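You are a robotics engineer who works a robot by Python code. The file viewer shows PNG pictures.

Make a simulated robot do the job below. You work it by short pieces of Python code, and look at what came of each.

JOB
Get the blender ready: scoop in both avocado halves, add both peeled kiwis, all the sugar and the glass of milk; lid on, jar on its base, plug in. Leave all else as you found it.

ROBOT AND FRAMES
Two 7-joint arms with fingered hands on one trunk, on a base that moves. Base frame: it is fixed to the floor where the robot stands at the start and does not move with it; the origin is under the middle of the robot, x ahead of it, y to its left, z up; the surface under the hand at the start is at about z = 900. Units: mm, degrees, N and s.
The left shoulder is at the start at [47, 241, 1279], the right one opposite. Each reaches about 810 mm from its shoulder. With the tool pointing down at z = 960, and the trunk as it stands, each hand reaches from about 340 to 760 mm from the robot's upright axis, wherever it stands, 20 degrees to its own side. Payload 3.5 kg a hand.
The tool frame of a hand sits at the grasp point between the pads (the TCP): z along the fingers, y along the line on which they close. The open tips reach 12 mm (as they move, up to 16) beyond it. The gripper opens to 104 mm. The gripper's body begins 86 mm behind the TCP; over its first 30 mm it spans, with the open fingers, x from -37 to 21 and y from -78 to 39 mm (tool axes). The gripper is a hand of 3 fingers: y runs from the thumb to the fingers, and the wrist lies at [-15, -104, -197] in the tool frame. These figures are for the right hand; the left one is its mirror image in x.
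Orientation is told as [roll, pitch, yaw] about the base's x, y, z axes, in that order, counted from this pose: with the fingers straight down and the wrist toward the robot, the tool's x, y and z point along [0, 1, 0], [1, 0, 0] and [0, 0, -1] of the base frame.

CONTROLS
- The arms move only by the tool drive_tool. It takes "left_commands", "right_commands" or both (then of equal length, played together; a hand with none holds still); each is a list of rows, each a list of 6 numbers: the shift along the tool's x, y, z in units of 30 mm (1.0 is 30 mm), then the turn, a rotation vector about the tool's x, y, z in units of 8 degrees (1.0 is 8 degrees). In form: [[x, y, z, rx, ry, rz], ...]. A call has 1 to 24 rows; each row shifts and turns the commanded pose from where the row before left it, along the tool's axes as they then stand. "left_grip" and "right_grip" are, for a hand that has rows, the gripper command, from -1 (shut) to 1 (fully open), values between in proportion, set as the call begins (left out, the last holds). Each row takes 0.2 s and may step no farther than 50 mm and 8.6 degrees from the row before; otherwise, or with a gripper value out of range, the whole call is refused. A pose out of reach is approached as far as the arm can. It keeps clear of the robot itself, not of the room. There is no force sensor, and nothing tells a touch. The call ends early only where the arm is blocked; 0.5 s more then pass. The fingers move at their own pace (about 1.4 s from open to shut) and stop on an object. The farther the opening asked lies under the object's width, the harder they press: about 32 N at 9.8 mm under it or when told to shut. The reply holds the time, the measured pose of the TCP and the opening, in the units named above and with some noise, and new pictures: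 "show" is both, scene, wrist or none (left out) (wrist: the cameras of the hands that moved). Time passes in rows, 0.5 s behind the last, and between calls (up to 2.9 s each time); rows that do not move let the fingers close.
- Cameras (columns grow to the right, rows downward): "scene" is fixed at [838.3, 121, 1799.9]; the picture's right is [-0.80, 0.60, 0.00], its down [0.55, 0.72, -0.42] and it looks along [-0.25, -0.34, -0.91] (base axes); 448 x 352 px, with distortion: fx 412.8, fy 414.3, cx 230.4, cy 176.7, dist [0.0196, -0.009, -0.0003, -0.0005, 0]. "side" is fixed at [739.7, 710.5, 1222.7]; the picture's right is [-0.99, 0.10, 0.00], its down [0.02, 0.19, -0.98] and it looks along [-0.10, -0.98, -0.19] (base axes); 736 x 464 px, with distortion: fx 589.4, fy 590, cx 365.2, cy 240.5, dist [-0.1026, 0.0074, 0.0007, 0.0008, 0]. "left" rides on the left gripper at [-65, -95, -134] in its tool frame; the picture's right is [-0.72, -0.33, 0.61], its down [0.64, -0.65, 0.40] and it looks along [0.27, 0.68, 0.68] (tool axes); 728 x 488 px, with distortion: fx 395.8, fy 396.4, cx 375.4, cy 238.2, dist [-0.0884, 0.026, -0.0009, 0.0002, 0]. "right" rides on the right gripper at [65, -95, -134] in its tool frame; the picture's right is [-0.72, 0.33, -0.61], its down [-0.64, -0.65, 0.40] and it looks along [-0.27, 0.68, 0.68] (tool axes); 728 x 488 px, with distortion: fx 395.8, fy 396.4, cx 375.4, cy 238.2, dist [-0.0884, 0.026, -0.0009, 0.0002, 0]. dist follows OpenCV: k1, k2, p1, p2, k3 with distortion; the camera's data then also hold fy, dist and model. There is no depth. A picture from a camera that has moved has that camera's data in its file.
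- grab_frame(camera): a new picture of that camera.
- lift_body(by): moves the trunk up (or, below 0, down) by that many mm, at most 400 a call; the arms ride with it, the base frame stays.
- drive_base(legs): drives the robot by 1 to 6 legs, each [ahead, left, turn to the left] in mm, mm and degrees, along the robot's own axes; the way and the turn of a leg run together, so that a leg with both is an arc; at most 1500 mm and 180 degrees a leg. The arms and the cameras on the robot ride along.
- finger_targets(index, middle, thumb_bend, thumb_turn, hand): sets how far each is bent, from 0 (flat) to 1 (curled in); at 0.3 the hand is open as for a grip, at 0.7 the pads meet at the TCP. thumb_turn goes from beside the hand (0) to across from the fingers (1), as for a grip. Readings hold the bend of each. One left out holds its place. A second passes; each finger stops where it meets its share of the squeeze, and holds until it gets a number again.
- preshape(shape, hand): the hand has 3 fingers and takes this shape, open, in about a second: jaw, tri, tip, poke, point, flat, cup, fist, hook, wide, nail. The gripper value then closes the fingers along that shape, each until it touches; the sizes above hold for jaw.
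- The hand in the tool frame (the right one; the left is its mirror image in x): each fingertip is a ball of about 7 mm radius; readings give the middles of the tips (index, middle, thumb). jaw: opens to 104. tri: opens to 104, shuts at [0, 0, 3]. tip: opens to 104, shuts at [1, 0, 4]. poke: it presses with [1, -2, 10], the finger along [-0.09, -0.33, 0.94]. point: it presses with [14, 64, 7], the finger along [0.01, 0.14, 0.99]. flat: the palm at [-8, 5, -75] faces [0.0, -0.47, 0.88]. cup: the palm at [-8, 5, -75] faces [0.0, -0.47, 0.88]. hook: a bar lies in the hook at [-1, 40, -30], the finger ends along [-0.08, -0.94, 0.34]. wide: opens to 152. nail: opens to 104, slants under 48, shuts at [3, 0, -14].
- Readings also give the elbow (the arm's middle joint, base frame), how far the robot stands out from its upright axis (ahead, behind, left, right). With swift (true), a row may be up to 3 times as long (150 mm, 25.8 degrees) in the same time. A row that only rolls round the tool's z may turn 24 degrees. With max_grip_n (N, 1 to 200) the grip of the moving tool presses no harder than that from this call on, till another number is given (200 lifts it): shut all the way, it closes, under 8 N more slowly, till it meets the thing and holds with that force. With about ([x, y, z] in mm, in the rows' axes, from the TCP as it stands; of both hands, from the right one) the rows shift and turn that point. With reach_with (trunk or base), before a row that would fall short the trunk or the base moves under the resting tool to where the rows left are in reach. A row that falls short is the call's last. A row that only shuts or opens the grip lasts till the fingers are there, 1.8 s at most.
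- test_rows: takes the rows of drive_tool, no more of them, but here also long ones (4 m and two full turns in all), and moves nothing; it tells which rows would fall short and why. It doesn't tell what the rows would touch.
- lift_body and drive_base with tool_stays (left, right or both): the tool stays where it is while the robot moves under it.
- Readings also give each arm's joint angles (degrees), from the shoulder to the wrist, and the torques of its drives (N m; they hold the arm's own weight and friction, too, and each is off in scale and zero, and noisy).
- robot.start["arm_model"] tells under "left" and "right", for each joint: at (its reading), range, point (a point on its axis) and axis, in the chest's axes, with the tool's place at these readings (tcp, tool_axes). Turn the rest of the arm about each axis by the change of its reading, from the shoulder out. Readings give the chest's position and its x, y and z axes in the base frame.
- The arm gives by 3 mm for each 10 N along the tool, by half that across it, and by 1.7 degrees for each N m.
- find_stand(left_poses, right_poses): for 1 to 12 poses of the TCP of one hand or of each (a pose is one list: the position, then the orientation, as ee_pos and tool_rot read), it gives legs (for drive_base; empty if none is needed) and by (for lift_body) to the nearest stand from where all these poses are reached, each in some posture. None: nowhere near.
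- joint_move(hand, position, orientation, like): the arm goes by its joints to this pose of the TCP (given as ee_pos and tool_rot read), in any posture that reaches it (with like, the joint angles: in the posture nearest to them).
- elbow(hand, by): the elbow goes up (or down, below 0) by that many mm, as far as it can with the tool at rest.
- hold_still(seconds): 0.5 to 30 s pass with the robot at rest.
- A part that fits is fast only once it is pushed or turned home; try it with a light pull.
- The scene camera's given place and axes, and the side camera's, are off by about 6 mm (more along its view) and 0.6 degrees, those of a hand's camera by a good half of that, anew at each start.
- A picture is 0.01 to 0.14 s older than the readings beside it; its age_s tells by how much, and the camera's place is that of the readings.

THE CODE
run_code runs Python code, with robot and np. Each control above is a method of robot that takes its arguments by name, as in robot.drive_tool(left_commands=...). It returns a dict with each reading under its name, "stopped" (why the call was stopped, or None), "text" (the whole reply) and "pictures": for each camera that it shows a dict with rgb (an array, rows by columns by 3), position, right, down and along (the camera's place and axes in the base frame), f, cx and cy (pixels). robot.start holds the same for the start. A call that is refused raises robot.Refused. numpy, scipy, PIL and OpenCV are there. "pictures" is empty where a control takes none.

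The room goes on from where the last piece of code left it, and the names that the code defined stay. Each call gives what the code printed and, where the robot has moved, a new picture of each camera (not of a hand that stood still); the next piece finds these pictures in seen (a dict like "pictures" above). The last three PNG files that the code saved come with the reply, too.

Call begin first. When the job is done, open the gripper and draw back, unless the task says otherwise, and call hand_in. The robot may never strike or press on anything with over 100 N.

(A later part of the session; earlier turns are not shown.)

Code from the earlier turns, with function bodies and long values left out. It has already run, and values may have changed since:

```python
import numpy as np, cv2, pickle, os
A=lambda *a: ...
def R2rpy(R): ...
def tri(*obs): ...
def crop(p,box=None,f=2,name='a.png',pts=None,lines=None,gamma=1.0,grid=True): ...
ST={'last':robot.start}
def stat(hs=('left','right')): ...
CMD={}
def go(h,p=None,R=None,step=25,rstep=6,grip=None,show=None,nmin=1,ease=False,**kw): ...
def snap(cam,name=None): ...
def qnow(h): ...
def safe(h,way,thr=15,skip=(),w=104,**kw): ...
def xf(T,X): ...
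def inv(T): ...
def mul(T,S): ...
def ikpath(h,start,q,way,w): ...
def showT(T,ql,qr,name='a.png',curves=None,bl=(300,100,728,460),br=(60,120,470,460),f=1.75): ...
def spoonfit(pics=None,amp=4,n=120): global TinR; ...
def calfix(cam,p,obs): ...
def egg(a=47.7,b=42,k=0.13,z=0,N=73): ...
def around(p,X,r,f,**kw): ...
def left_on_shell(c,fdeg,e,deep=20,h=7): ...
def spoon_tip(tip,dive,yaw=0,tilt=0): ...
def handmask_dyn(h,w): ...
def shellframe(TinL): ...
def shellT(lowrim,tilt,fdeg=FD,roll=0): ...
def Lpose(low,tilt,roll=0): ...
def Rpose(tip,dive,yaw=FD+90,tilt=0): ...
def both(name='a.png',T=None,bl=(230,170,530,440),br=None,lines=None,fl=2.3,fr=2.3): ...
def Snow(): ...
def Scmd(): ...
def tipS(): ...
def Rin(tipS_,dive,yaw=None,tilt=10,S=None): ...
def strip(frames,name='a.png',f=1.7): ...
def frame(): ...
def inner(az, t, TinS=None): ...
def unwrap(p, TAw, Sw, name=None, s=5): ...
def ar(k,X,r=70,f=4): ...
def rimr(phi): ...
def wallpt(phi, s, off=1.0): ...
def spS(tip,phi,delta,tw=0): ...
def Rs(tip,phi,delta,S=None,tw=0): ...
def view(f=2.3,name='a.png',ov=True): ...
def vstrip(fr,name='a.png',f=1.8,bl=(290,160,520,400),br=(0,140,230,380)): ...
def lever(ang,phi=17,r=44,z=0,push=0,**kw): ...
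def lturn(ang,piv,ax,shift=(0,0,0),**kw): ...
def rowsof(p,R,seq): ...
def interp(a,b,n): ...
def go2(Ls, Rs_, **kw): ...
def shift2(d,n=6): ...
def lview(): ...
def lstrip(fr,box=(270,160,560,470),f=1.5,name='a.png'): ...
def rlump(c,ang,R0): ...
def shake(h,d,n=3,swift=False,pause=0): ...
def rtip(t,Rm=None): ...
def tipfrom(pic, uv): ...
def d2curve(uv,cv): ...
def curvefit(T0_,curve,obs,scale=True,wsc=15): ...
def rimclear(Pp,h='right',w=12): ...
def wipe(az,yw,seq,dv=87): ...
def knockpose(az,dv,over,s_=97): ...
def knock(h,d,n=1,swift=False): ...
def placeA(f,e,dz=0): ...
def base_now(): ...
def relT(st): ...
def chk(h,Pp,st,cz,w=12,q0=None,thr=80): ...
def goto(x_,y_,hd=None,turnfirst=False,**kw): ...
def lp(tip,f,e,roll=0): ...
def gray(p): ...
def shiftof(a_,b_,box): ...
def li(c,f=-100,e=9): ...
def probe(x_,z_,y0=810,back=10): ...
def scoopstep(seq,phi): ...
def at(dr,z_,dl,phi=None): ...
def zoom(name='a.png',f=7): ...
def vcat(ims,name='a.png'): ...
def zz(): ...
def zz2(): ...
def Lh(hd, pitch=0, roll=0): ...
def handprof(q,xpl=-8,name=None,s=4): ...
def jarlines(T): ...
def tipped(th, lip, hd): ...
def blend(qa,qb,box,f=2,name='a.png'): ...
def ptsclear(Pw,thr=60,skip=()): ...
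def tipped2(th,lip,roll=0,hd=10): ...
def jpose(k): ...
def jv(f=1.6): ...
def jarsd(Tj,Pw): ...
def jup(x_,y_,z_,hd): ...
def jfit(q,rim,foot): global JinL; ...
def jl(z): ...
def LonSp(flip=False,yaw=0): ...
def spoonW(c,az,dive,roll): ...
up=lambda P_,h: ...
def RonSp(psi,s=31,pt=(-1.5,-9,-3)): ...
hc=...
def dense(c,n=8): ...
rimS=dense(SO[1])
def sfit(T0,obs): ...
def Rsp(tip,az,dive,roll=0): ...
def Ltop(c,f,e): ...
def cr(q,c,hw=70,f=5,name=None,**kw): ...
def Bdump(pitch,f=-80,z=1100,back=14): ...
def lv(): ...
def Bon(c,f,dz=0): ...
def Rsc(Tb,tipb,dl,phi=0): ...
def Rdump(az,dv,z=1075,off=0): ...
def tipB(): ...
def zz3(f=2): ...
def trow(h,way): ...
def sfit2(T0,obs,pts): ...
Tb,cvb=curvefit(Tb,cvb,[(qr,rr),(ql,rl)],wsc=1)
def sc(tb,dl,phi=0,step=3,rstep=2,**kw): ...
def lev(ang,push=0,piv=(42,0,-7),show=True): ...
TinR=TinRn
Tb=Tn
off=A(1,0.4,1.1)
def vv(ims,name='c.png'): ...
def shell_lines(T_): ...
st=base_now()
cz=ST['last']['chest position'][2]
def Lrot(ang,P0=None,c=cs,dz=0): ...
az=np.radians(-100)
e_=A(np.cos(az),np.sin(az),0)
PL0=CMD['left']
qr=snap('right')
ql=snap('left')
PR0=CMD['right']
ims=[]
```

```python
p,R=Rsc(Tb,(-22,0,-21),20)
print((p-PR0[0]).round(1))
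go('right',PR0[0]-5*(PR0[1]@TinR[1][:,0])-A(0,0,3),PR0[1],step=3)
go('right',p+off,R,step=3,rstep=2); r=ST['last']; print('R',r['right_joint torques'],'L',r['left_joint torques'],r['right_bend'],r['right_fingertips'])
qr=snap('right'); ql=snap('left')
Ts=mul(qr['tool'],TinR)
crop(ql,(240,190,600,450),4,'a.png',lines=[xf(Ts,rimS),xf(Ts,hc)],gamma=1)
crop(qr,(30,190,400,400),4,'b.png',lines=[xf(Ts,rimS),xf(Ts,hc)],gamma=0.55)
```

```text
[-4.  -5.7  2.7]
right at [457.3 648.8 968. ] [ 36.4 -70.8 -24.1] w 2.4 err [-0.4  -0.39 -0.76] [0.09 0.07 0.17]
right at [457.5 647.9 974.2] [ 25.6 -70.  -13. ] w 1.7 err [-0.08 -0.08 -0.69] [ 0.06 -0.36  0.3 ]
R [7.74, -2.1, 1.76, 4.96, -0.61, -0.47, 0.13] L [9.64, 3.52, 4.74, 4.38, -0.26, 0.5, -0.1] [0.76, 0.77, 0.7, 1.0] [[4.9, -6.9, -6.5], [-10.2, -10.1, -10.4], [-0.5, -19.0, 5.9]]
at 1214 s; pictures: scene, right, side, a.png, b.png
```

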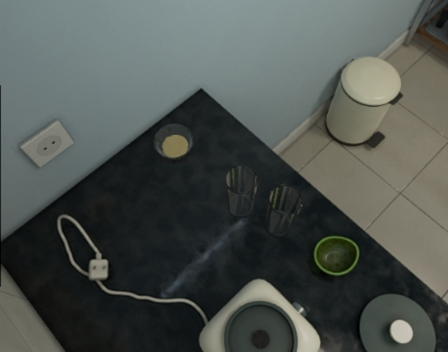

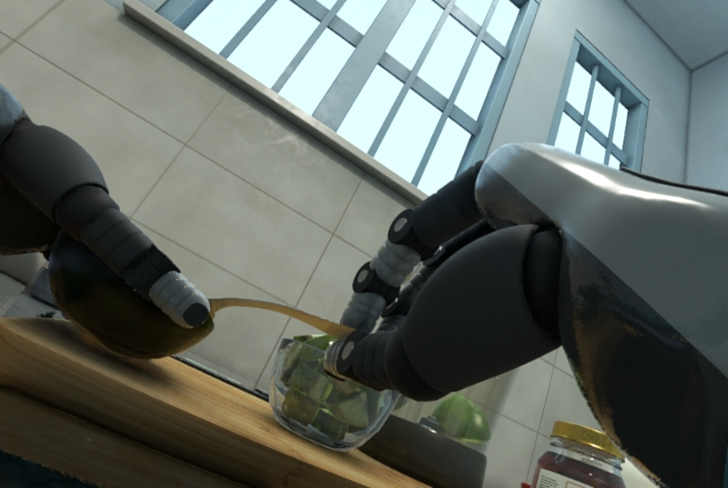

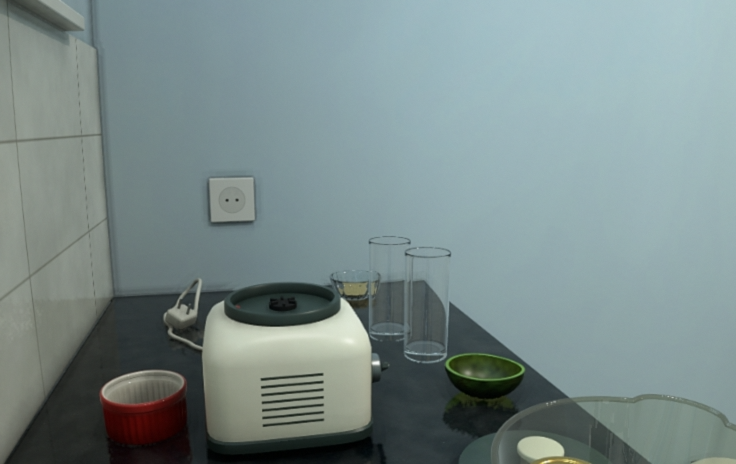

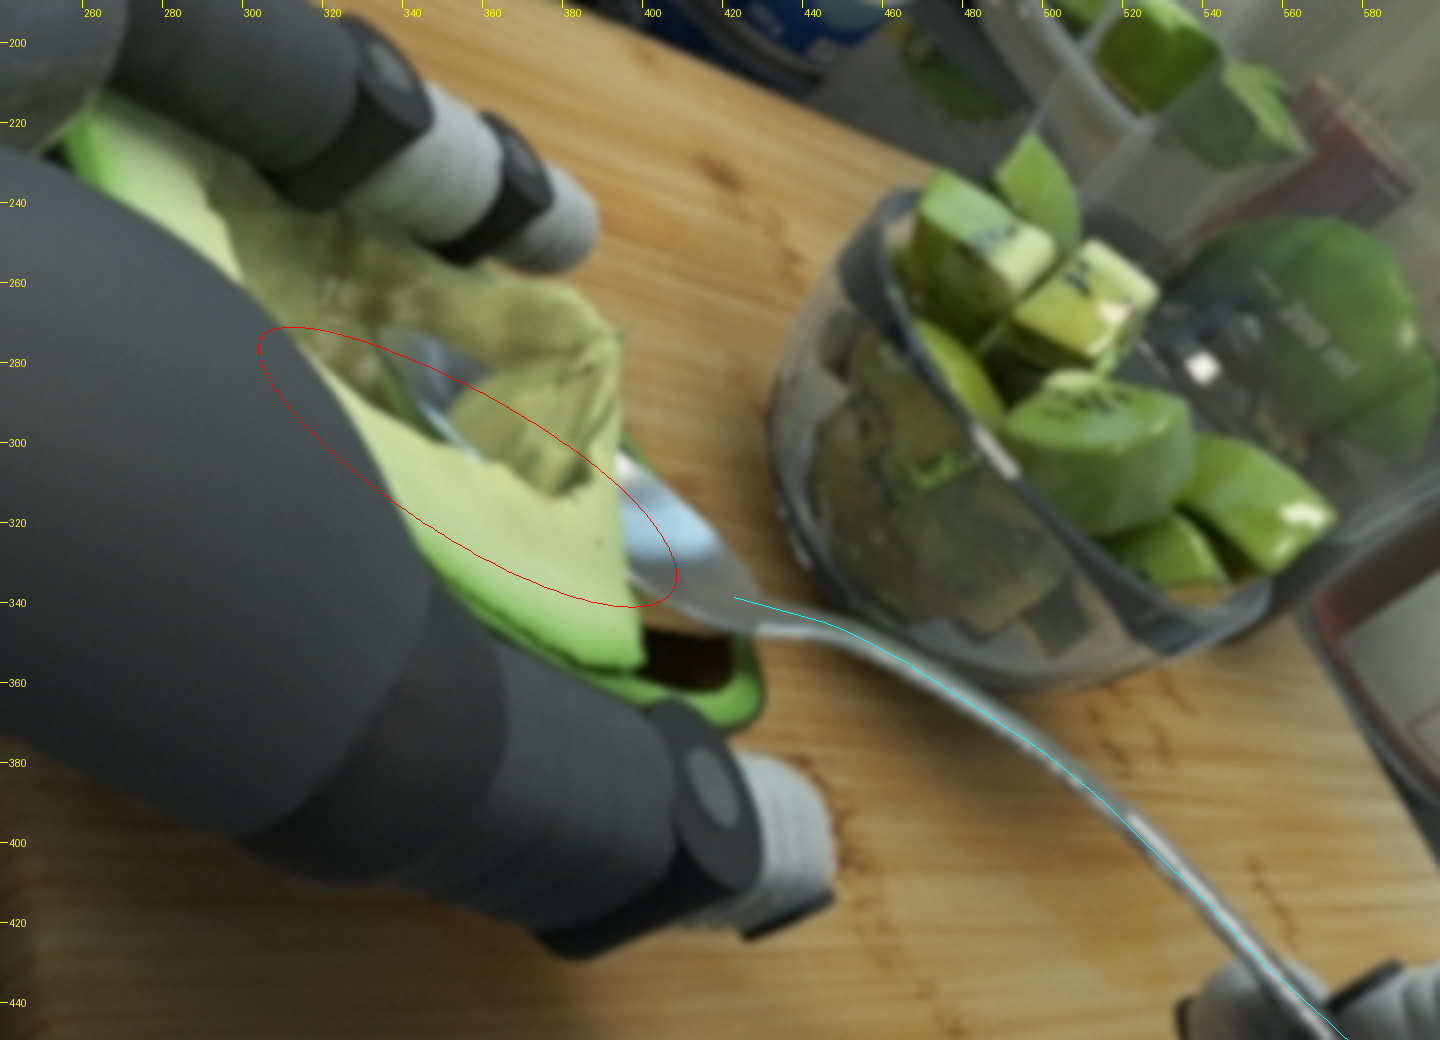

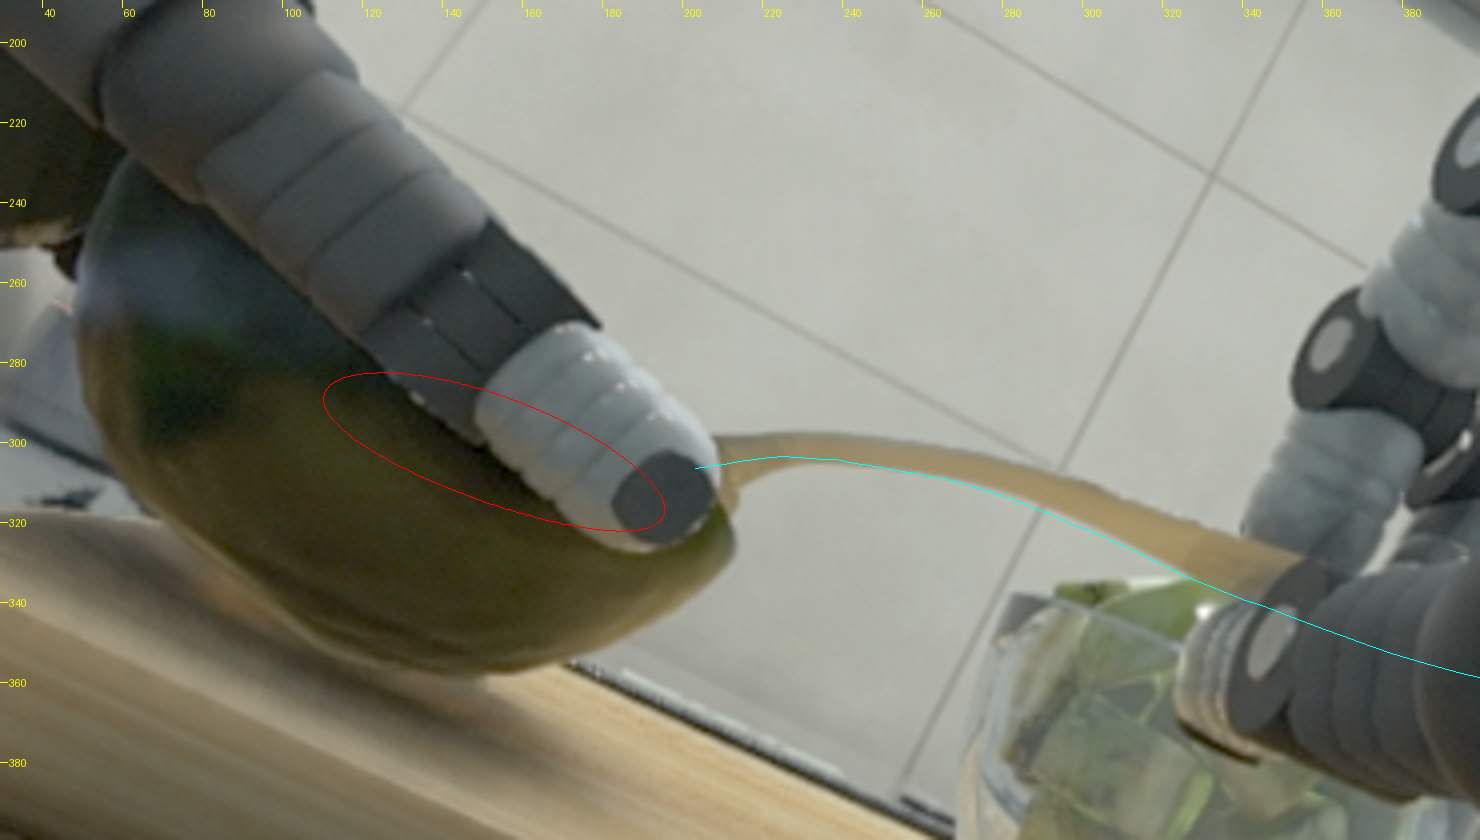

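```python
p,R=CMD['right']; a_=R@TinR[1][:,0]; print(a_.round(2))
ims=[]
for d,dz in [(12,4),(26,9)]:
    go('right',p-a_*d+A(0,0,dz),R,step=4); r=ST['last']; print('R',r['right_joint torques'],'L',r['left_joint torques'],r['right_bend'],r['right_fingertips']); ims.append(zz3(2))
vv(ims)
```

```text
[ 0.56  0.81 -0.2 ]
right at [452.5 637.1 979. ] [ 26.1 -69.9 -13.4] w 1.6 err [ 1.59 -1.19 -2.25] [ 0.25 -0.3   0.36]
R [6.98, -0.48, 1.94, 4.87, -0.51, -0.74, 0.09] L [10.22, 4.92, 5.84, 3.93, -0.2, 0.94, -0.03] [0.76, 0.77, 0.7, 1.0] [[6.1, -5.8, -6.2], [-9.9, -9.6, -7.4], [0.1, -18.2, 4.4]]
right at [443.7 627.8 988.5] [ 25.8 -69.9 -13. ] w 2.2 err [ 0.57  0.82 -0.51] [ 0.15 -0.28  0.48]
R [7.03, -0.65, 1.91, 5.07, -0.58, -0.5, 0.14] L [9.55, 3.36, 5.19, 4.24, -0.1, 0.74, -0.09] [0.76, 0.77, 0.7, 1.0] [[7.2, -4.8, -4.8], [-9.9, -9.6, -7.4], [0.2, -17.1, 4.3]]
at 1219 s; pictures: scene, right, left, side, c.png
```

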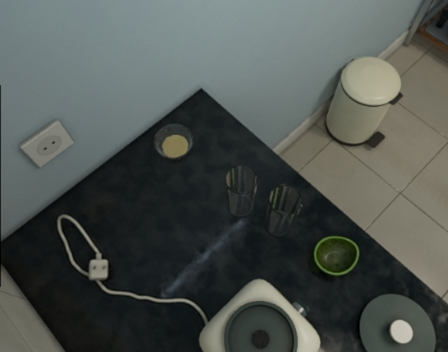

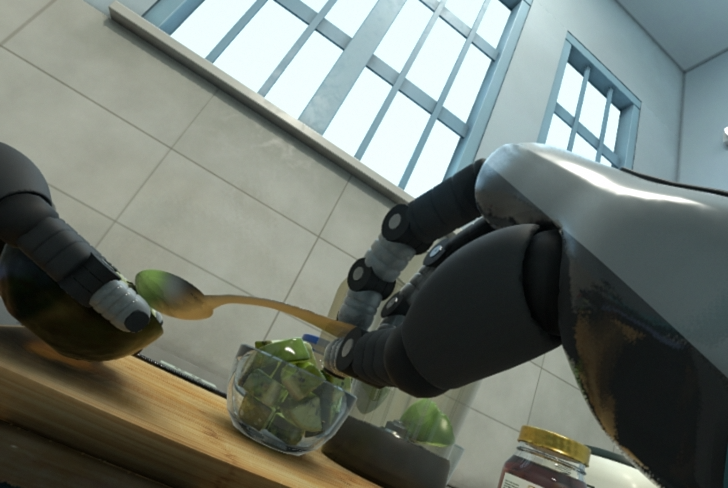

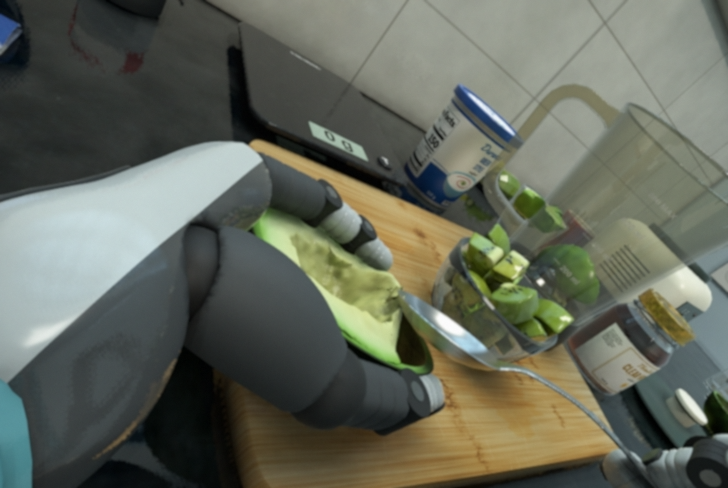

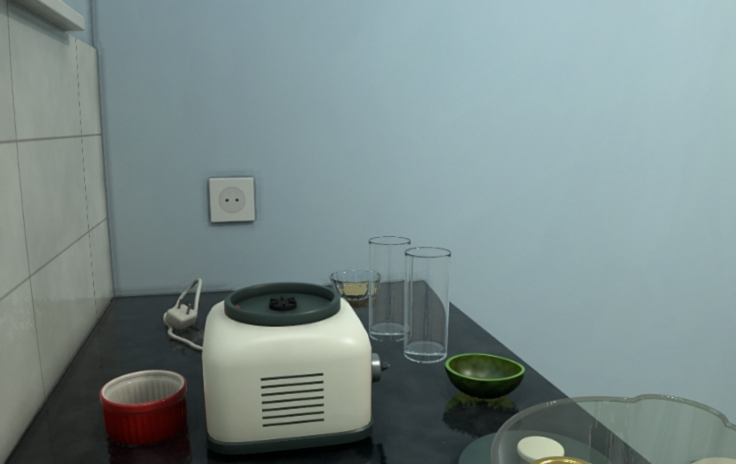

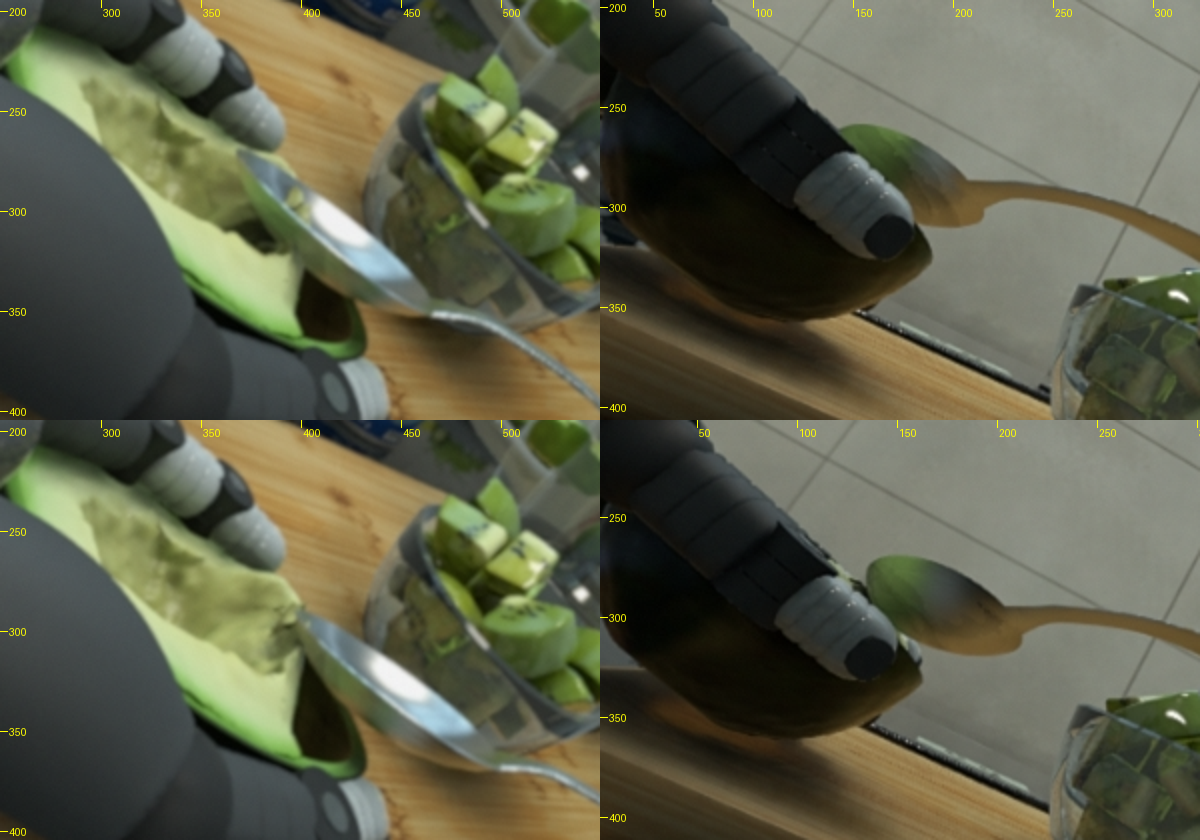

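```python
stat(); print(ST['last']['left_fingertips'],ST['last']['left_bend'])
way=[Rsc(Tb,(20,0,15),25),Rsc(Tb,(35,0,25),55),Rsc(Tb,(45,0,25),90)]
print(trow('right',way))
safe('right',way,thr=8,w=10,step=12,rstep=5)
qr=snap('right'); ql=snap('left')
crop(ql,(240,190,600,450),3,'a.png',gamma=1)
crop(qr,(30,130,400,400),4,'b.png',gamma=0.8)
```

```text
left [512.2, 725.5, 945.8] [-77.3, 4.7, 8.2] w 52.2 q [26.8, 39.9, -57.4, 88.2, 95.9, 7.7, 35.1] elb [201.9, 1094.3, 1085.6]
right [443.7, 627.8, 988.5] [25.8, -69.9, -13.0] w 2.2 q [19.9, 20.9, -67.9, 90.3, -101.0, -52.9, 130.8] elb [58.4, 369.3, 1034.1]
t 1219.0 base [-19.5, 713.1, -9.9] chest [3.9, 707.0, 1309.1]
[[-8.0, 30.0, 3.7], [9.6, 33.2, 5.8], [-1.4, -37.0, 2.2]] [0.53, 0.5, 0.49, 0.99]
every row is in reach
right fingertips at the last pose, as now bent (base frame): [[497.0, 673.0, 1103.0], [502.0, 658.0, 1112.0], [497.0, 657.0, 1095.0]]
right at [ 505.8  670.6 1102.4] [-28.1 -10.4  44. ] w 2.1 err [-0.68  0.67 -1.27] [ 0.22 -0.29  0.34]
at 1223 s; pictures: scene, right, side, a.png, b.png
```

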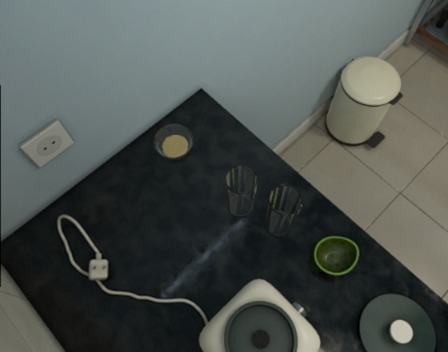

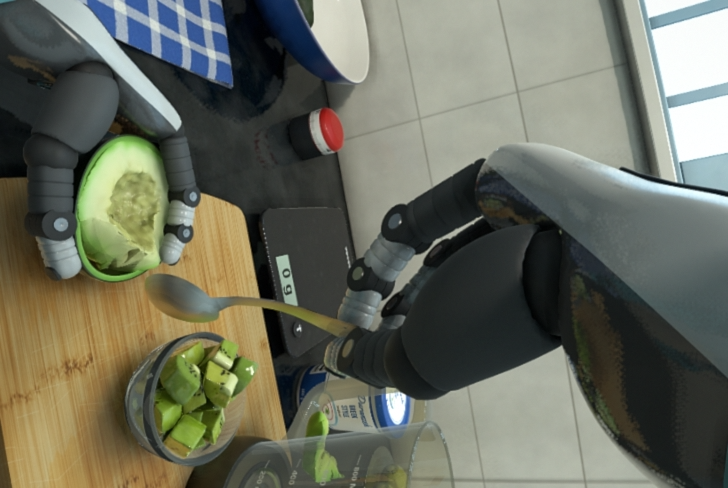

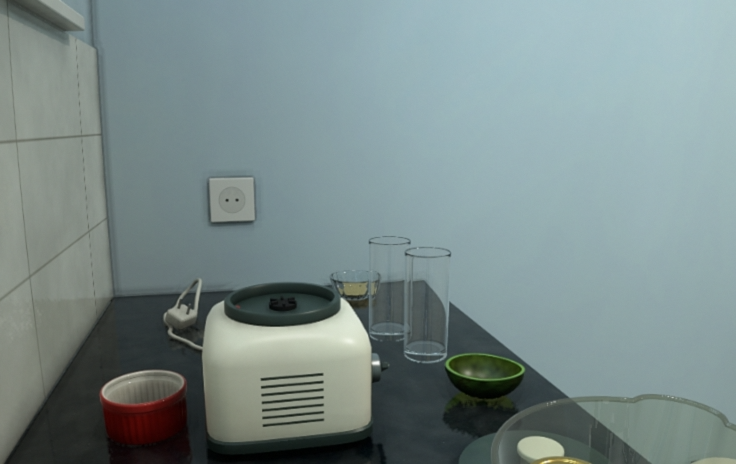

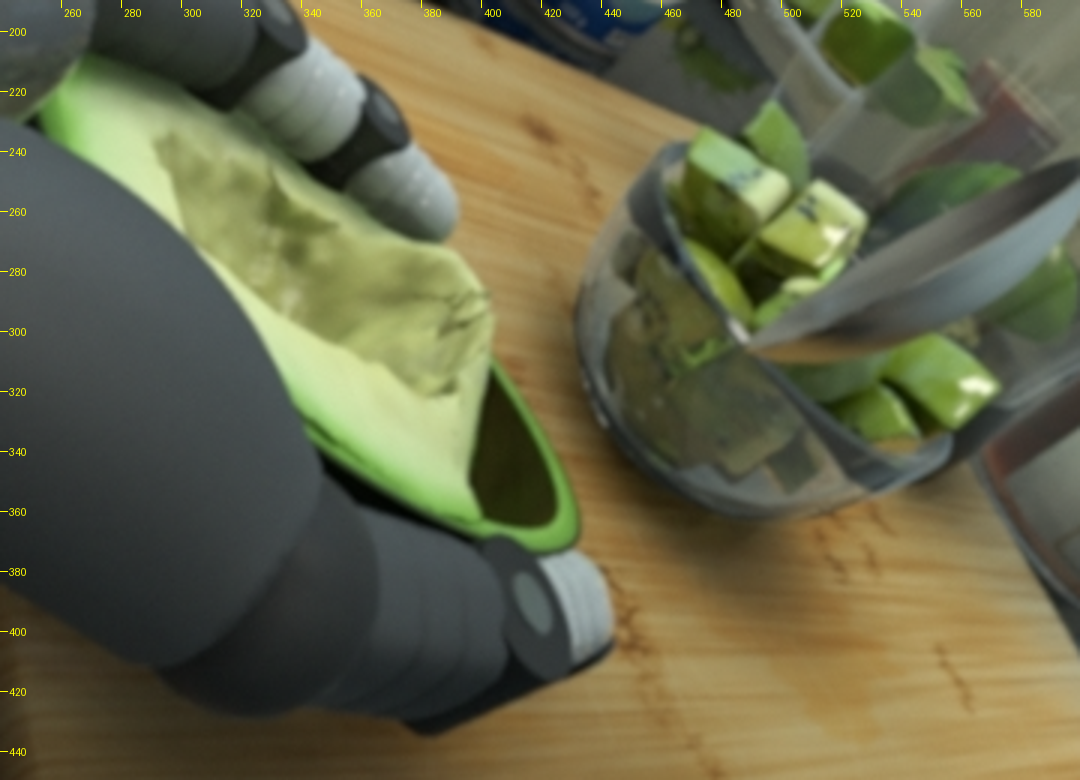

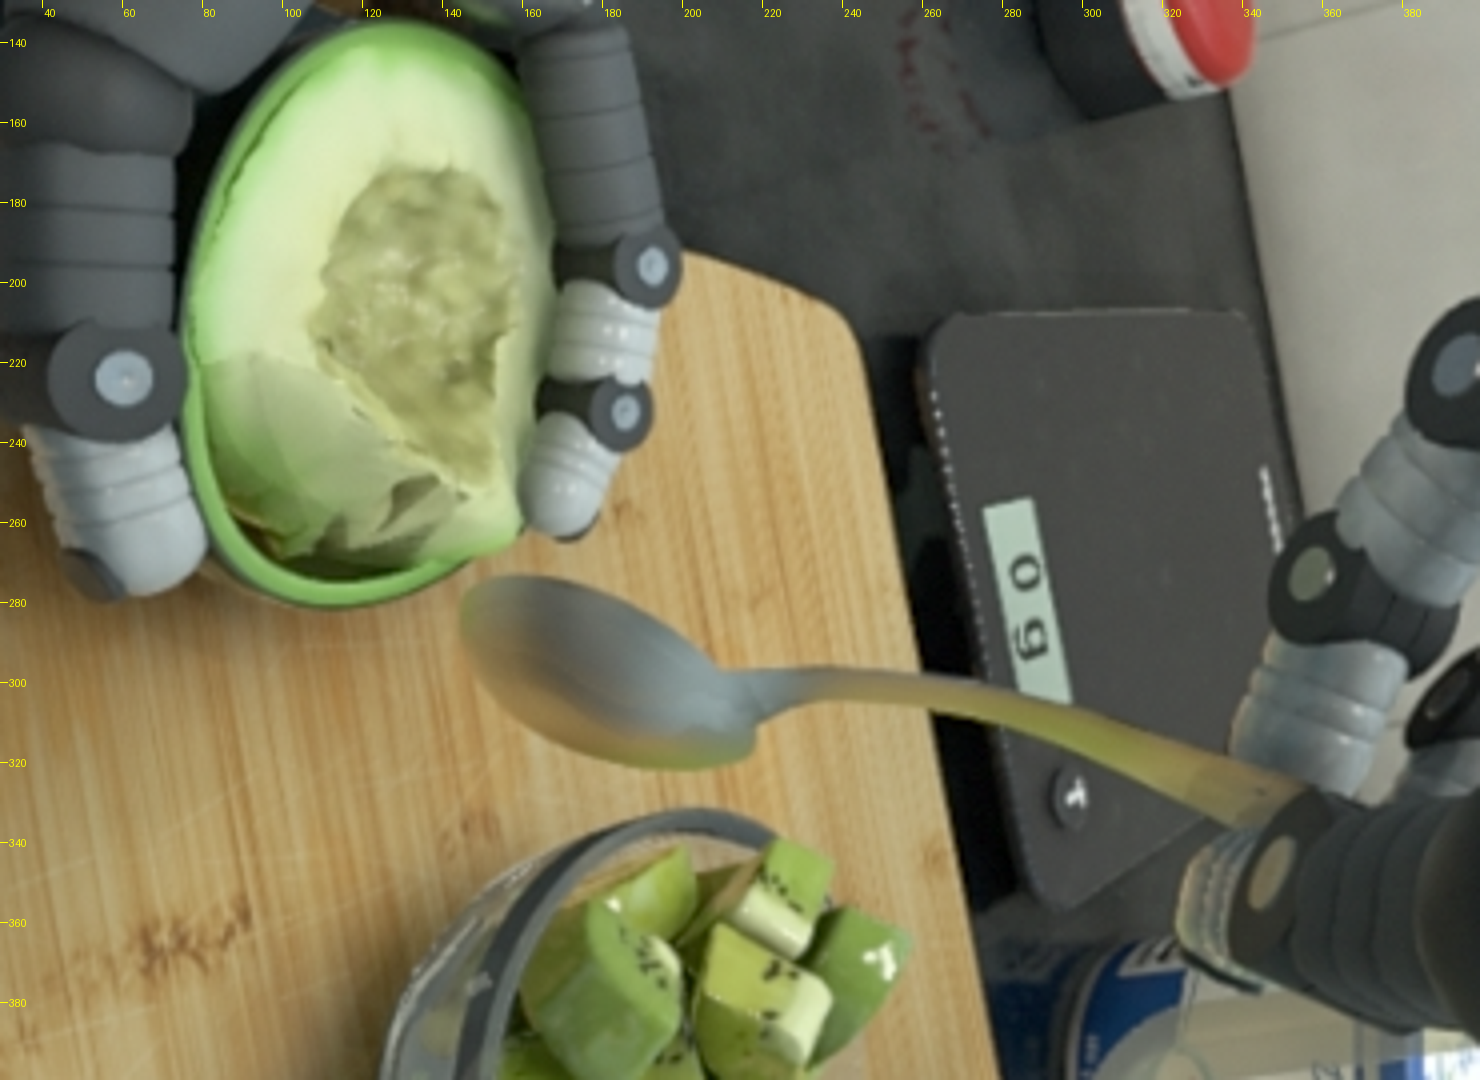

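```python
crop(ql,(470,170,728,340),4,'a.png',gamma=0.9)
Ts=mul(qr['tool'],TinR)
obs=[(qr,rimS,[(147,277),(157,273.5),(175,275),(195,285),(208,295),(218,313),(210,320),(195,322)]),
     (qr,hc,[(230,299),(260,299),(290,305),(320,317),(345,326)]),
     (ql,rimS,[(520,282),(550,262),(580,247),(520,297),(560,281)])]
tip,res=tri((qr,(145,281)),(ql,(490,305))); print(tip.round(1),res, xf(inv(qr['tool']),tip).round(1))
print(ST['last']['right_fingertips'])
```

```text
[496.4 703.1 983.2] [0.6, 0.6] [[83.9 -7.  91. ]]
[[7.2, -4.8, -4.8], [-9.9, -9.6, -7.4], [-0.2, -16.7, 3.7]]
at 1223 s; pictures: a.png
```

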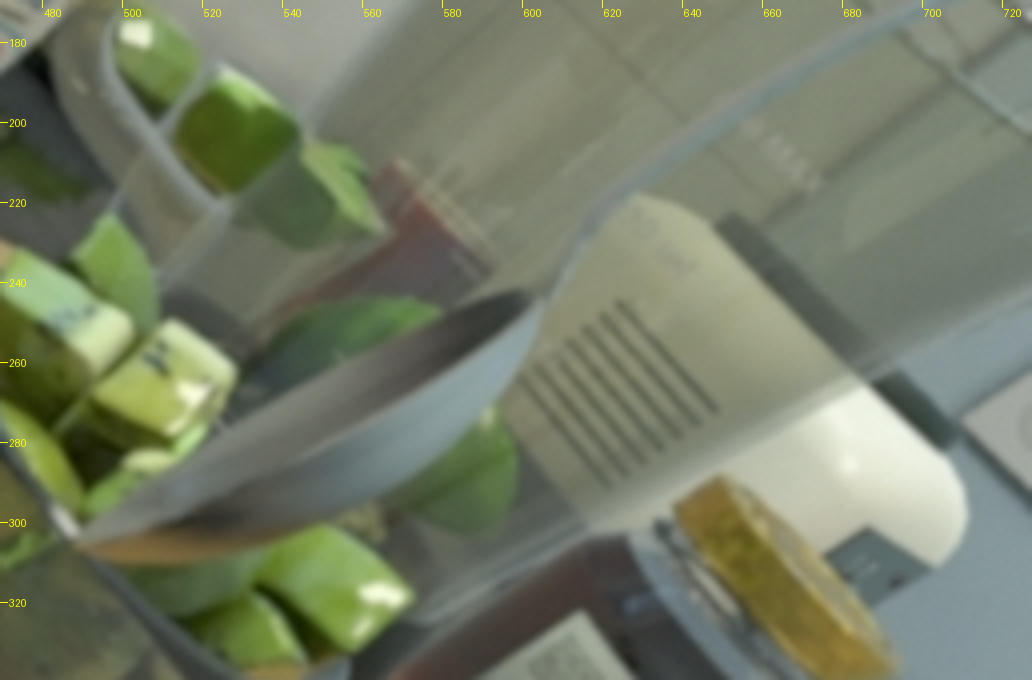

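```python
obs=[(qr,rimS,[(147,277),(157,273.5),(175,275),(195,285),(208,295),(218,313),(210,320)]),
     (qr,hc,[(230,299),(260,299),(290,305),(320,317),(345,326)]),
     (ql,rimS,[(520,280),(550,263),(580,248),(520,294),(560,273),(590,254)]),
     (ql,hc,[(614,232),(630,213),(660,192),(700,171)])]
Ts0=(Ts[0]-Ts[1][:,0]*11,Ts[1])
Ts2=sfit2(Ts0,obs,[(ql,(168.3,0,7.7),(490,305)),(qr,(168.3,0,7.7),(145,281))])
TinRn=mul(inv(qr['tool']),Ts2); print('tip in tool',xf(TinRn,A(168,0,7.7)).round(1)); print(TinRn[1].round(2)); print(TinR[1].round(2))
ft_=A(ST['last']['right_fingertips']); print('fingertips in spoon frame',xf(inv(TinRn),ft_).round(1))
rimobs=[(ql,[(254,228),(258,217),(405,311),(417,330),(428,350),(432,366),(425,374),(410,372),(380,361),(355,345),(341,332)]),
        (qr,[(131,134),(115,138),(98,152),(84,176),(76,205),(76,235),(82,260),(95,276),(112,281),(130,277),(145,270),(146,138),(158,152),(166,180)])]
r_=curvefit(Tb,cvb,rimobs,scale=False); Tn=r_[0] if isinstance(r_[0],tuple) else r_
print(Tn[0].round(1),Tn[1].round(2))
L=[xf(Ts2,rimS),xf(Ts2,hc),xf(Tn,cvb),xf(Tn,A([[0,0,0],[48,0,0]]))]
crop(ql,(240,160,728,420),3,'a.png',lines=L,gamma=1)
crop(qr,(30,120,400,360),4,'b.png',lines=L,gamma=0.8)
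```

```text
[  2.4   4.1  -1.4  -0.7  -5.5 -12.3] 3.24
tip in tool [[79.7 -8.4 96.9]]
[[ 0.56  0.82 -0.07]
 [ 0.03  0.06  1.  ]
 [ 0.83 -0.56  0.01]]
[[ 0.65  0.75  0.13]
 [-0.06 -0.12  0.99]
 [ 0.76 -0.65 -0.04]]
fingertips in spoon frame [[ 43.3  -2.   15.4]
 [ 31.4 -14.9  11.8]
 [ 45.8 -13.6   4.1]]
rms 2.96 scale [1. 1.]
[512.  750.  955.6] [[-0.49  0.85  0.19]
 [-0.87 -0.45 -0.22]
 [-0.1  -0.27  0.96]]
at 1223 s; pictures: a.png, b.png
```

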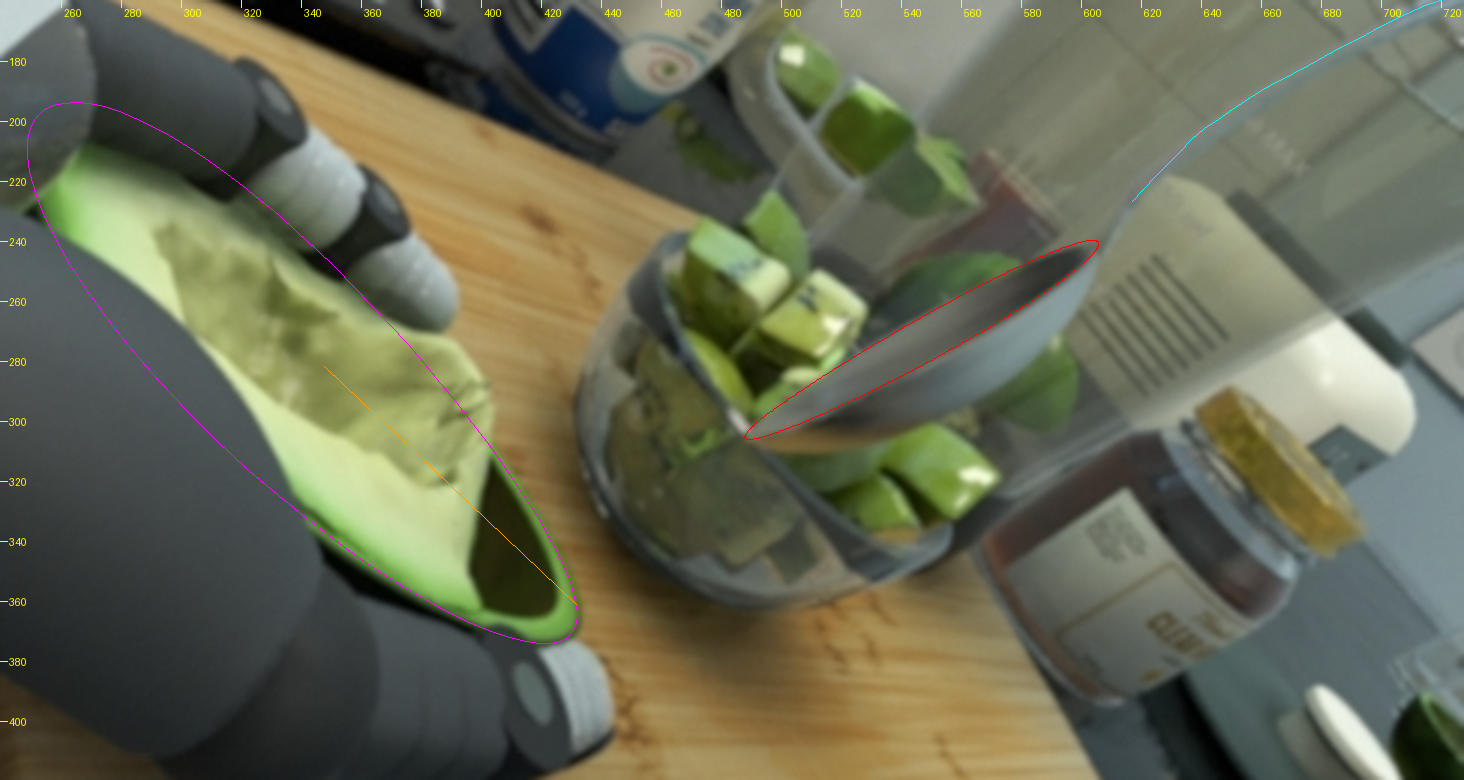

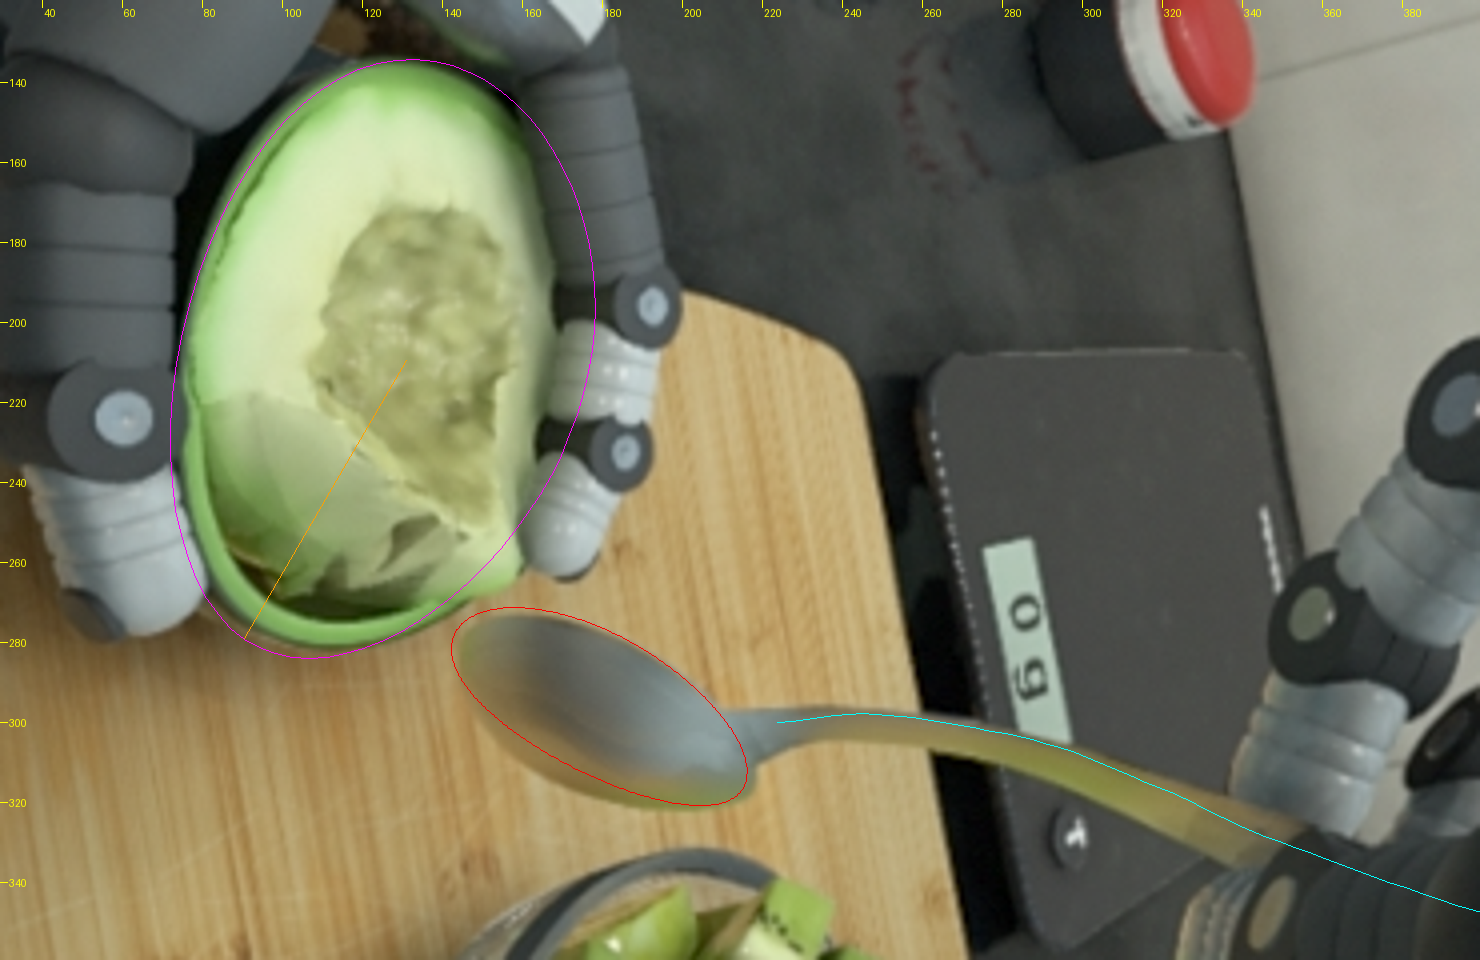

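```python
TinR=TinRn; Tb=Tn
import linecache
ks=[k for k in linecache.cache if k.startswith('code')]
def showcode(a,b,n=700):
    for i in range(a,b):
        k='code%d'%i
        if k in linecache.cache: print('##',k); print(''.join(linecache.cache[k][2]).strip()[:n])
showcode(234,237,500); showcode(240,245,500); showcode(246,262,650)
```

```text
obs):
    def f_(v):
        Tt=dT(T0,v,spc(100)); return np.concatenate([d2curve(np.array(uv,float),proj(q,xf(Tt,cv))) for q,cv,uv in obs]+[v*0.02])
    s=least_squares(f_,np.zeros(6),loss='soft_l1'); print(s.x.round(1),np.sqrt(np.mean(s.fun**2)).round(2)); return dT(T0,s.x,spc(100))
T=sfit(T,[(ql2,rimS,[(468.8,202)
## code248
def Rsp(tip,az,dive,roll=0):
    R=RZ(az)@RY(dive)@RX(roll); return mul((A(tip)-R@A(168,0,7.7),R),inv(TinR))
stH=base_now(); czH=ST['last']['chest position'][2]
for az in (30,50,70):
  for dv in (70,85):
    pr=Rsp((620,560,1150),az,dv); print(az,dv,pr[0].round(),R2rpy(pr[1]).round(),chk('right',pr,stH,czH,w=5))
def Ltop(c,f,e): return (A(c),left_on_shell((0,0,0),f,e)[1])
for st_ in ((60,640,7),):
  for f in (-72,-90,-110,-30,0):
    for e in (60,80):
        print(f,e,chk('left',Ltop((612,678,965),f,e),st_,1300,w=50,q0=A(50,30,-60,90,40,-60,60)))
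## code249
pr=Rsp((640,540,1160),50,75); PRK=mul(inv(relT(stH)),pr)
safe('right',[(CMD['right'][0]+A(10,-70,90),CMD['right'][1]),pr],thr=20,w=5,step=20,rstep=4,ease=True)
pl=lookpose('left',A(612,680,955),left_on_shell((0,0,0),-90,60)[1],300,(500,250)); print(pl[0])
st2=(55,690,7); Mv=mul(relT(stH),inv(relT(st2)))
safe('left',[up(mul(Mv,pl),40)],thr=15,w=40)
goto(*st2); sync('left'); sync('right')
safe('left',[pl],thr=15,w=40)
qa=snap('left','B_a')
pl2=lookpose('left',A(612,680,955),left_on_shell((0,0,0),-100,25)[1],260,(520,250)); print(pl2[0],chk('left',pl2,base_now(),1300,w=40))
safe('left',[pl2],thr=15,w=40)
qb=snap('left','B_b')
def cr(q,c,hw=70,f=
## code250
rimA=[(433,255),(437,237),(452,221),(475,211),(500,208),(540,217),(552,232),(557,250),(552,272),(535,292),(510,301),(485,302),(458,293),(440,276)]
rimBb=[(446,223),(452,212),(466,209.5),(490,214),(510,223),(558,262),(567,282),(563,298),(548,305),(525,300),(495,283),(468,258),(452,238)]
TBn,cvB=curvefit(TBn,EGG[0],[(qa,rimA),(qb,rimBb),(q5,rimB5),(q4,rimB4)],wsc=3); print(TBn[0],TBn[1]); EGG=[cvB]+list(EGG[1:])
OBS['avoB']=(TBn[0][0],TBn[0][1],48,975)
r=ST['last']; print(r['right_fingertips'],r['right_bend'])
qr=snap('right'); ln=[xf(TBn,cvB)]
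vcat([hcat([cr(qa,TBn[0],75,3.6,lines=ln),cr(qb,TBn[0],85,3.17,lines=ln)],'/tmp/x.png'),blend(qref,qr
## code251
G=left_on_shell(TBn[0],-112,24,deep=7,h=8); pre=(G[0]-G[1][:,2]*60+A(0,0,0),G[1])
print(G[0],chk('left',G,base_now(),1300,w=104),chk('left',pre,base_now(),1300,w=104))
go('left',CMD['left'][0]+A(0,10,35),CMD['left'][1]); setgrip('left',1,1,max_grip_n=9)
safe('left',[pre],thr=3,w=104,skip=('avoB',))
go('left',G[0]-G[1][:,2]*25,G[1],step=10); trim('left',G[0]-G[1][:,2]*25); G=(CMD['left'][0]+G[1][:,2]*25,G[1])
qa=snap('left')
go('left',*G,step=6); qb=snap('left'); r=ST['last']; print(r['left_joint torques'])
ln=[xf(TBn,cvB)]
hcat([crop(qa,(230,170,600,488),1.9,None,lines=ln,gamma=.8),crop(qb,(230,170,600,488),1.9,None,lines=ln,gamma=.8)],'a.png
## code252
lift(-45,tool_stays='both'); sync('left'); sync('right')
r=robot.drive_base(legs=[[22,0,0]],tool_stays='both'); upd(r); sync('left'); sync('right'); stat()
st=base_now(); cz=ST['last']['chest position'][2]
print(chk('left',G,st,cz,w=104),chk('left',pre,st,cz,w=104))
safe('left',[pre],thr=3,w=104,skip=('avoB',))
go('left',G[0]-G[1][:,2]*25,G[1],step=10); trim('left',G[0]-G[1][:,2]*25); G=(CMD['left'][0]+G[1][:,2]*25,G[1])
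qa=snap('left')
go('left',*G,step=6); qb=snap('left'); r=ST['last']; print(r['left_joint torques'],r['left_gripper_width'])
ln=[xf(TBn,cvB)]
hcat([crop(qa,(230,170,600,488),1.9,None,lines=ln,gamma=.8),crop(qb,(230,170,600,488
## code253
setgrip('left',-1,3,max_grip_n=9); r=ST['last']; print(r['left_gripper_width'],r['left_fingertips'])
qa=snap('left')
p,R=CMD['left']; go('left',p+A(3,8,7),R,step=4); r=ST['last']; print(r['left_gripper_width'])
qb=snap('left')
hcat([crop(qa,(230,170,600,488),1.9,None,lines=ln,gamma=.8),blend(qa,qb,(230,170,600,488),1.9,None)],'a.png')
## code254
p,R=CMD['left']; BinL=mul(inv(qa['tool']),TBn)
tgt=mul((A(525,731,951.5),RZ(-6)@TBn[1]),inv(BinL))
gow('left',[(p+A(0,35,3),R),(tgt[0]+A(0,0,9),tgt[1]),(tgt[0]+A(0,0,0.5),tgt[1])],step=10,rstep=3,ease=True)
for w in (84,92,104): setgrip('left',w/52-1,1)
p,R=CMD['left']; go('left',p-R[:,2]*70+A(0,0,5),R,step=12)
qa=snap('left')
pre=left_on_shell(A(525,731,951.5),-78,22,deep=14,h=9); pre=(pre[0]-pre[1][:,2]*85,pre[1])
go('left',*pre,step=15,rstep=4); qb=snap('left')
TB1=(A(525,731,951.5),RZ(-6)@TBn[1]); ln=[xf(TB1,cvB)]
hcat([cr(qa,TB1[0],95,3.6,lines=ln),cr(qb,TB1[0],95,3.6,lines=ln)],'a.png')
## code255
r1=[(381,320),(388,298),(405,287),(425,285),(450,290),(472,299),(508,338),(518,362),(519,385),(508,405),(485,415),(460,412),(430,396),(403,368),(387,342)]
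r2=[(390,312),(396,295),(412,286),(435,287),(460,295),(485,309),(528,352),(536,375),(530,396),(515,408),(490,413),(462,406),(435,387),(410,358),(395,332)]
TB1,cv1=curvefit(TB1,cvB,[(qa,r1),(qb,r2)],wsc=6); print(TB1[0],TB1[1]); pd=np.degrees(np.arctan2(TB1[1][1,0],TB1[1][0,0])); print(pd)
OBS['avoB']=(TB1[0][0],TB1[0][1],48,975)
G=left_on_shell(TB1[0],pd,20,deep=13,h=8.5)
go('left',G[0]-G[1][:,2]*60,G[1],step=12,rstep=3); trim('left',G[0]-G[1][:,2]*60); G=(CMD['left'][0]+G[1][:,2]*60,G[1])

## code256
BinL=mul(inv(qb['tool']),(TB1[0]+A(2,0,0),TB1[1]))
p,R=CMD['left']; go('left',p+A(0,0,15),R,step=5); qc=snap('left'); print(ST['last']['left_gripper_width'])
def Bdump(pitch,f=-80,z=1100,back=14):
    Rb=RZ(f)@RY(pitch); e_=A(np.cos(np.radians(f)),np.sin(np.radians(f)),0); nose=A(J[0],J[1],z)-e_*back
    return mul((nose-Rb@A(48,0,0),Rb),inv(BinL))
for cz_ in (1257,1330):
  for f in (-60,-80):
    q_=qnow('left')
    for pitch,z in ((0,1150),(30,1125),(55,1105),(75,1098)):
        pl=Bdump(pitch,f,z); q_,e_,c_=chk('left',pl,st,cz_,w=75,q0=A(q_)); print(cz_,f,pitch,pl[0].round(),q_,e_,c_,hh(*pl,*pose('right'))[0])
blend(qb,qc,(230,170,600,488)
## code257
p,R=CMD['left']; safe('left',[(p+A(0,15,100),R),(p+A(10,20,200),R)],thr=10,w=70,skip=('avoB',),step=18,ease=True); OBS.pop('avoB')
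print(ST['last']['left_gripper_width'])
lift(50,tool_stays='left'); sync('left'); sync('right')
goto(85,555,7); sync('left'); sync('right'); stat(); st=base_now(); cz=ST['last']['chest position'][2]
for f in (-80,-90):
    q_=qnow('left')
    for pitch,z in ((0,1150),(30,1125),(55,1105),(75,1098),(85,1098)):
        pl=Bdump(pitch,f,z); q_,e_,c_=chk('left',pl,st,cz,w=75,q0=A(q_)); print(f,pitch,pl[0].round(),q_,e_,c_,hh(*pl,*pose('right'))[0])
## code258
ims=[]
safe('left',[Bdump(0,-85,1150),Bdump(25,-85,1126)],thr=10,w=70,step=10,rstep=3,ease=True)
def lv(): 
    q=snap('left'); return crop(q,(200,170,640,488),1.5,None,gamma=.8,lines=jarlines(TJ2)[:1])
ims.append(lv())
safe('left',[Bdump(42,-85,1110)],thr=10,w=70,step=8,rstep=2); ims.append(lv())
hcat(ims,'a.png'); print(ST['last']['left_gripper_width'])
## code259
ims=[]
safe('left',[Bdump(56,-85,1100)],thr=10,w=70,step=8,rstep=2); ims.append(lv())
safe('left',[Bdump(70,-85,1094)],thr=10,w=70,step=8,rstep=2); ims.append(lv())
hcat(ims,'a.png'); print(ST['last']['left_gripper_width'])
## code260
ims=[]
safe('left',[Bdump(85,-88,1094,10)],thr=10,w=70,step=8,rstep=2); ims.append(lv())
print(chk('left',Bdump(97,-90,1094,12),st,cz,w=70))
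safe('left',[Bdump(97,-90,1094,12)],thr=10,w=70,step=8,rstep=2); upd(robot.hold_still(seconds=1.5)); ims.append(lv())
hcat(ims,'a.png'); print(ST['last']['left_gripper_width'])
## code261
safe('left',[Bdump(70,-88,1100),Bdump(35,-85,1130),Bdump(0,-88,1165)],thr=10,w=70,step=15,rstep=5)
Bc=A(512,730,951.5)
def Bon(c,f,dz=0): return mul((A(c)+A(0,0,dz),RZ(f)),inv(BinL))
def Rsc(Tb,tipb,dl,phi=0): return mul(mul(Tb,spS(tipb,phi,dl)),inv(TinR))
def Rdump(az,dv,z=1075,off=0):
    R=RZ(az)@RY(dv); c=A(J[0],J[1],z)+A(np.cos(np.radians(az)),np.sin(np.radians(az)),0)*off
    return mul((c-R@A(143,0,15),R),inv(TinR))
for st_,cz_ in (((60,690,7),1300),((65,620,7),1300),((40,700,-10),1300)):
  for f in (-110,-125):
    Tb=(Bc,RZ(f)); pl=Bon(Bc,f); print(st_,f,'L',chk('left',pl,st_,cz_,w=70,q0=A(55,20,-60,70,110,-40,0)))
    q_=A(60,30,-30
at 1223 s; pictures: none, as the robot has not moved
```

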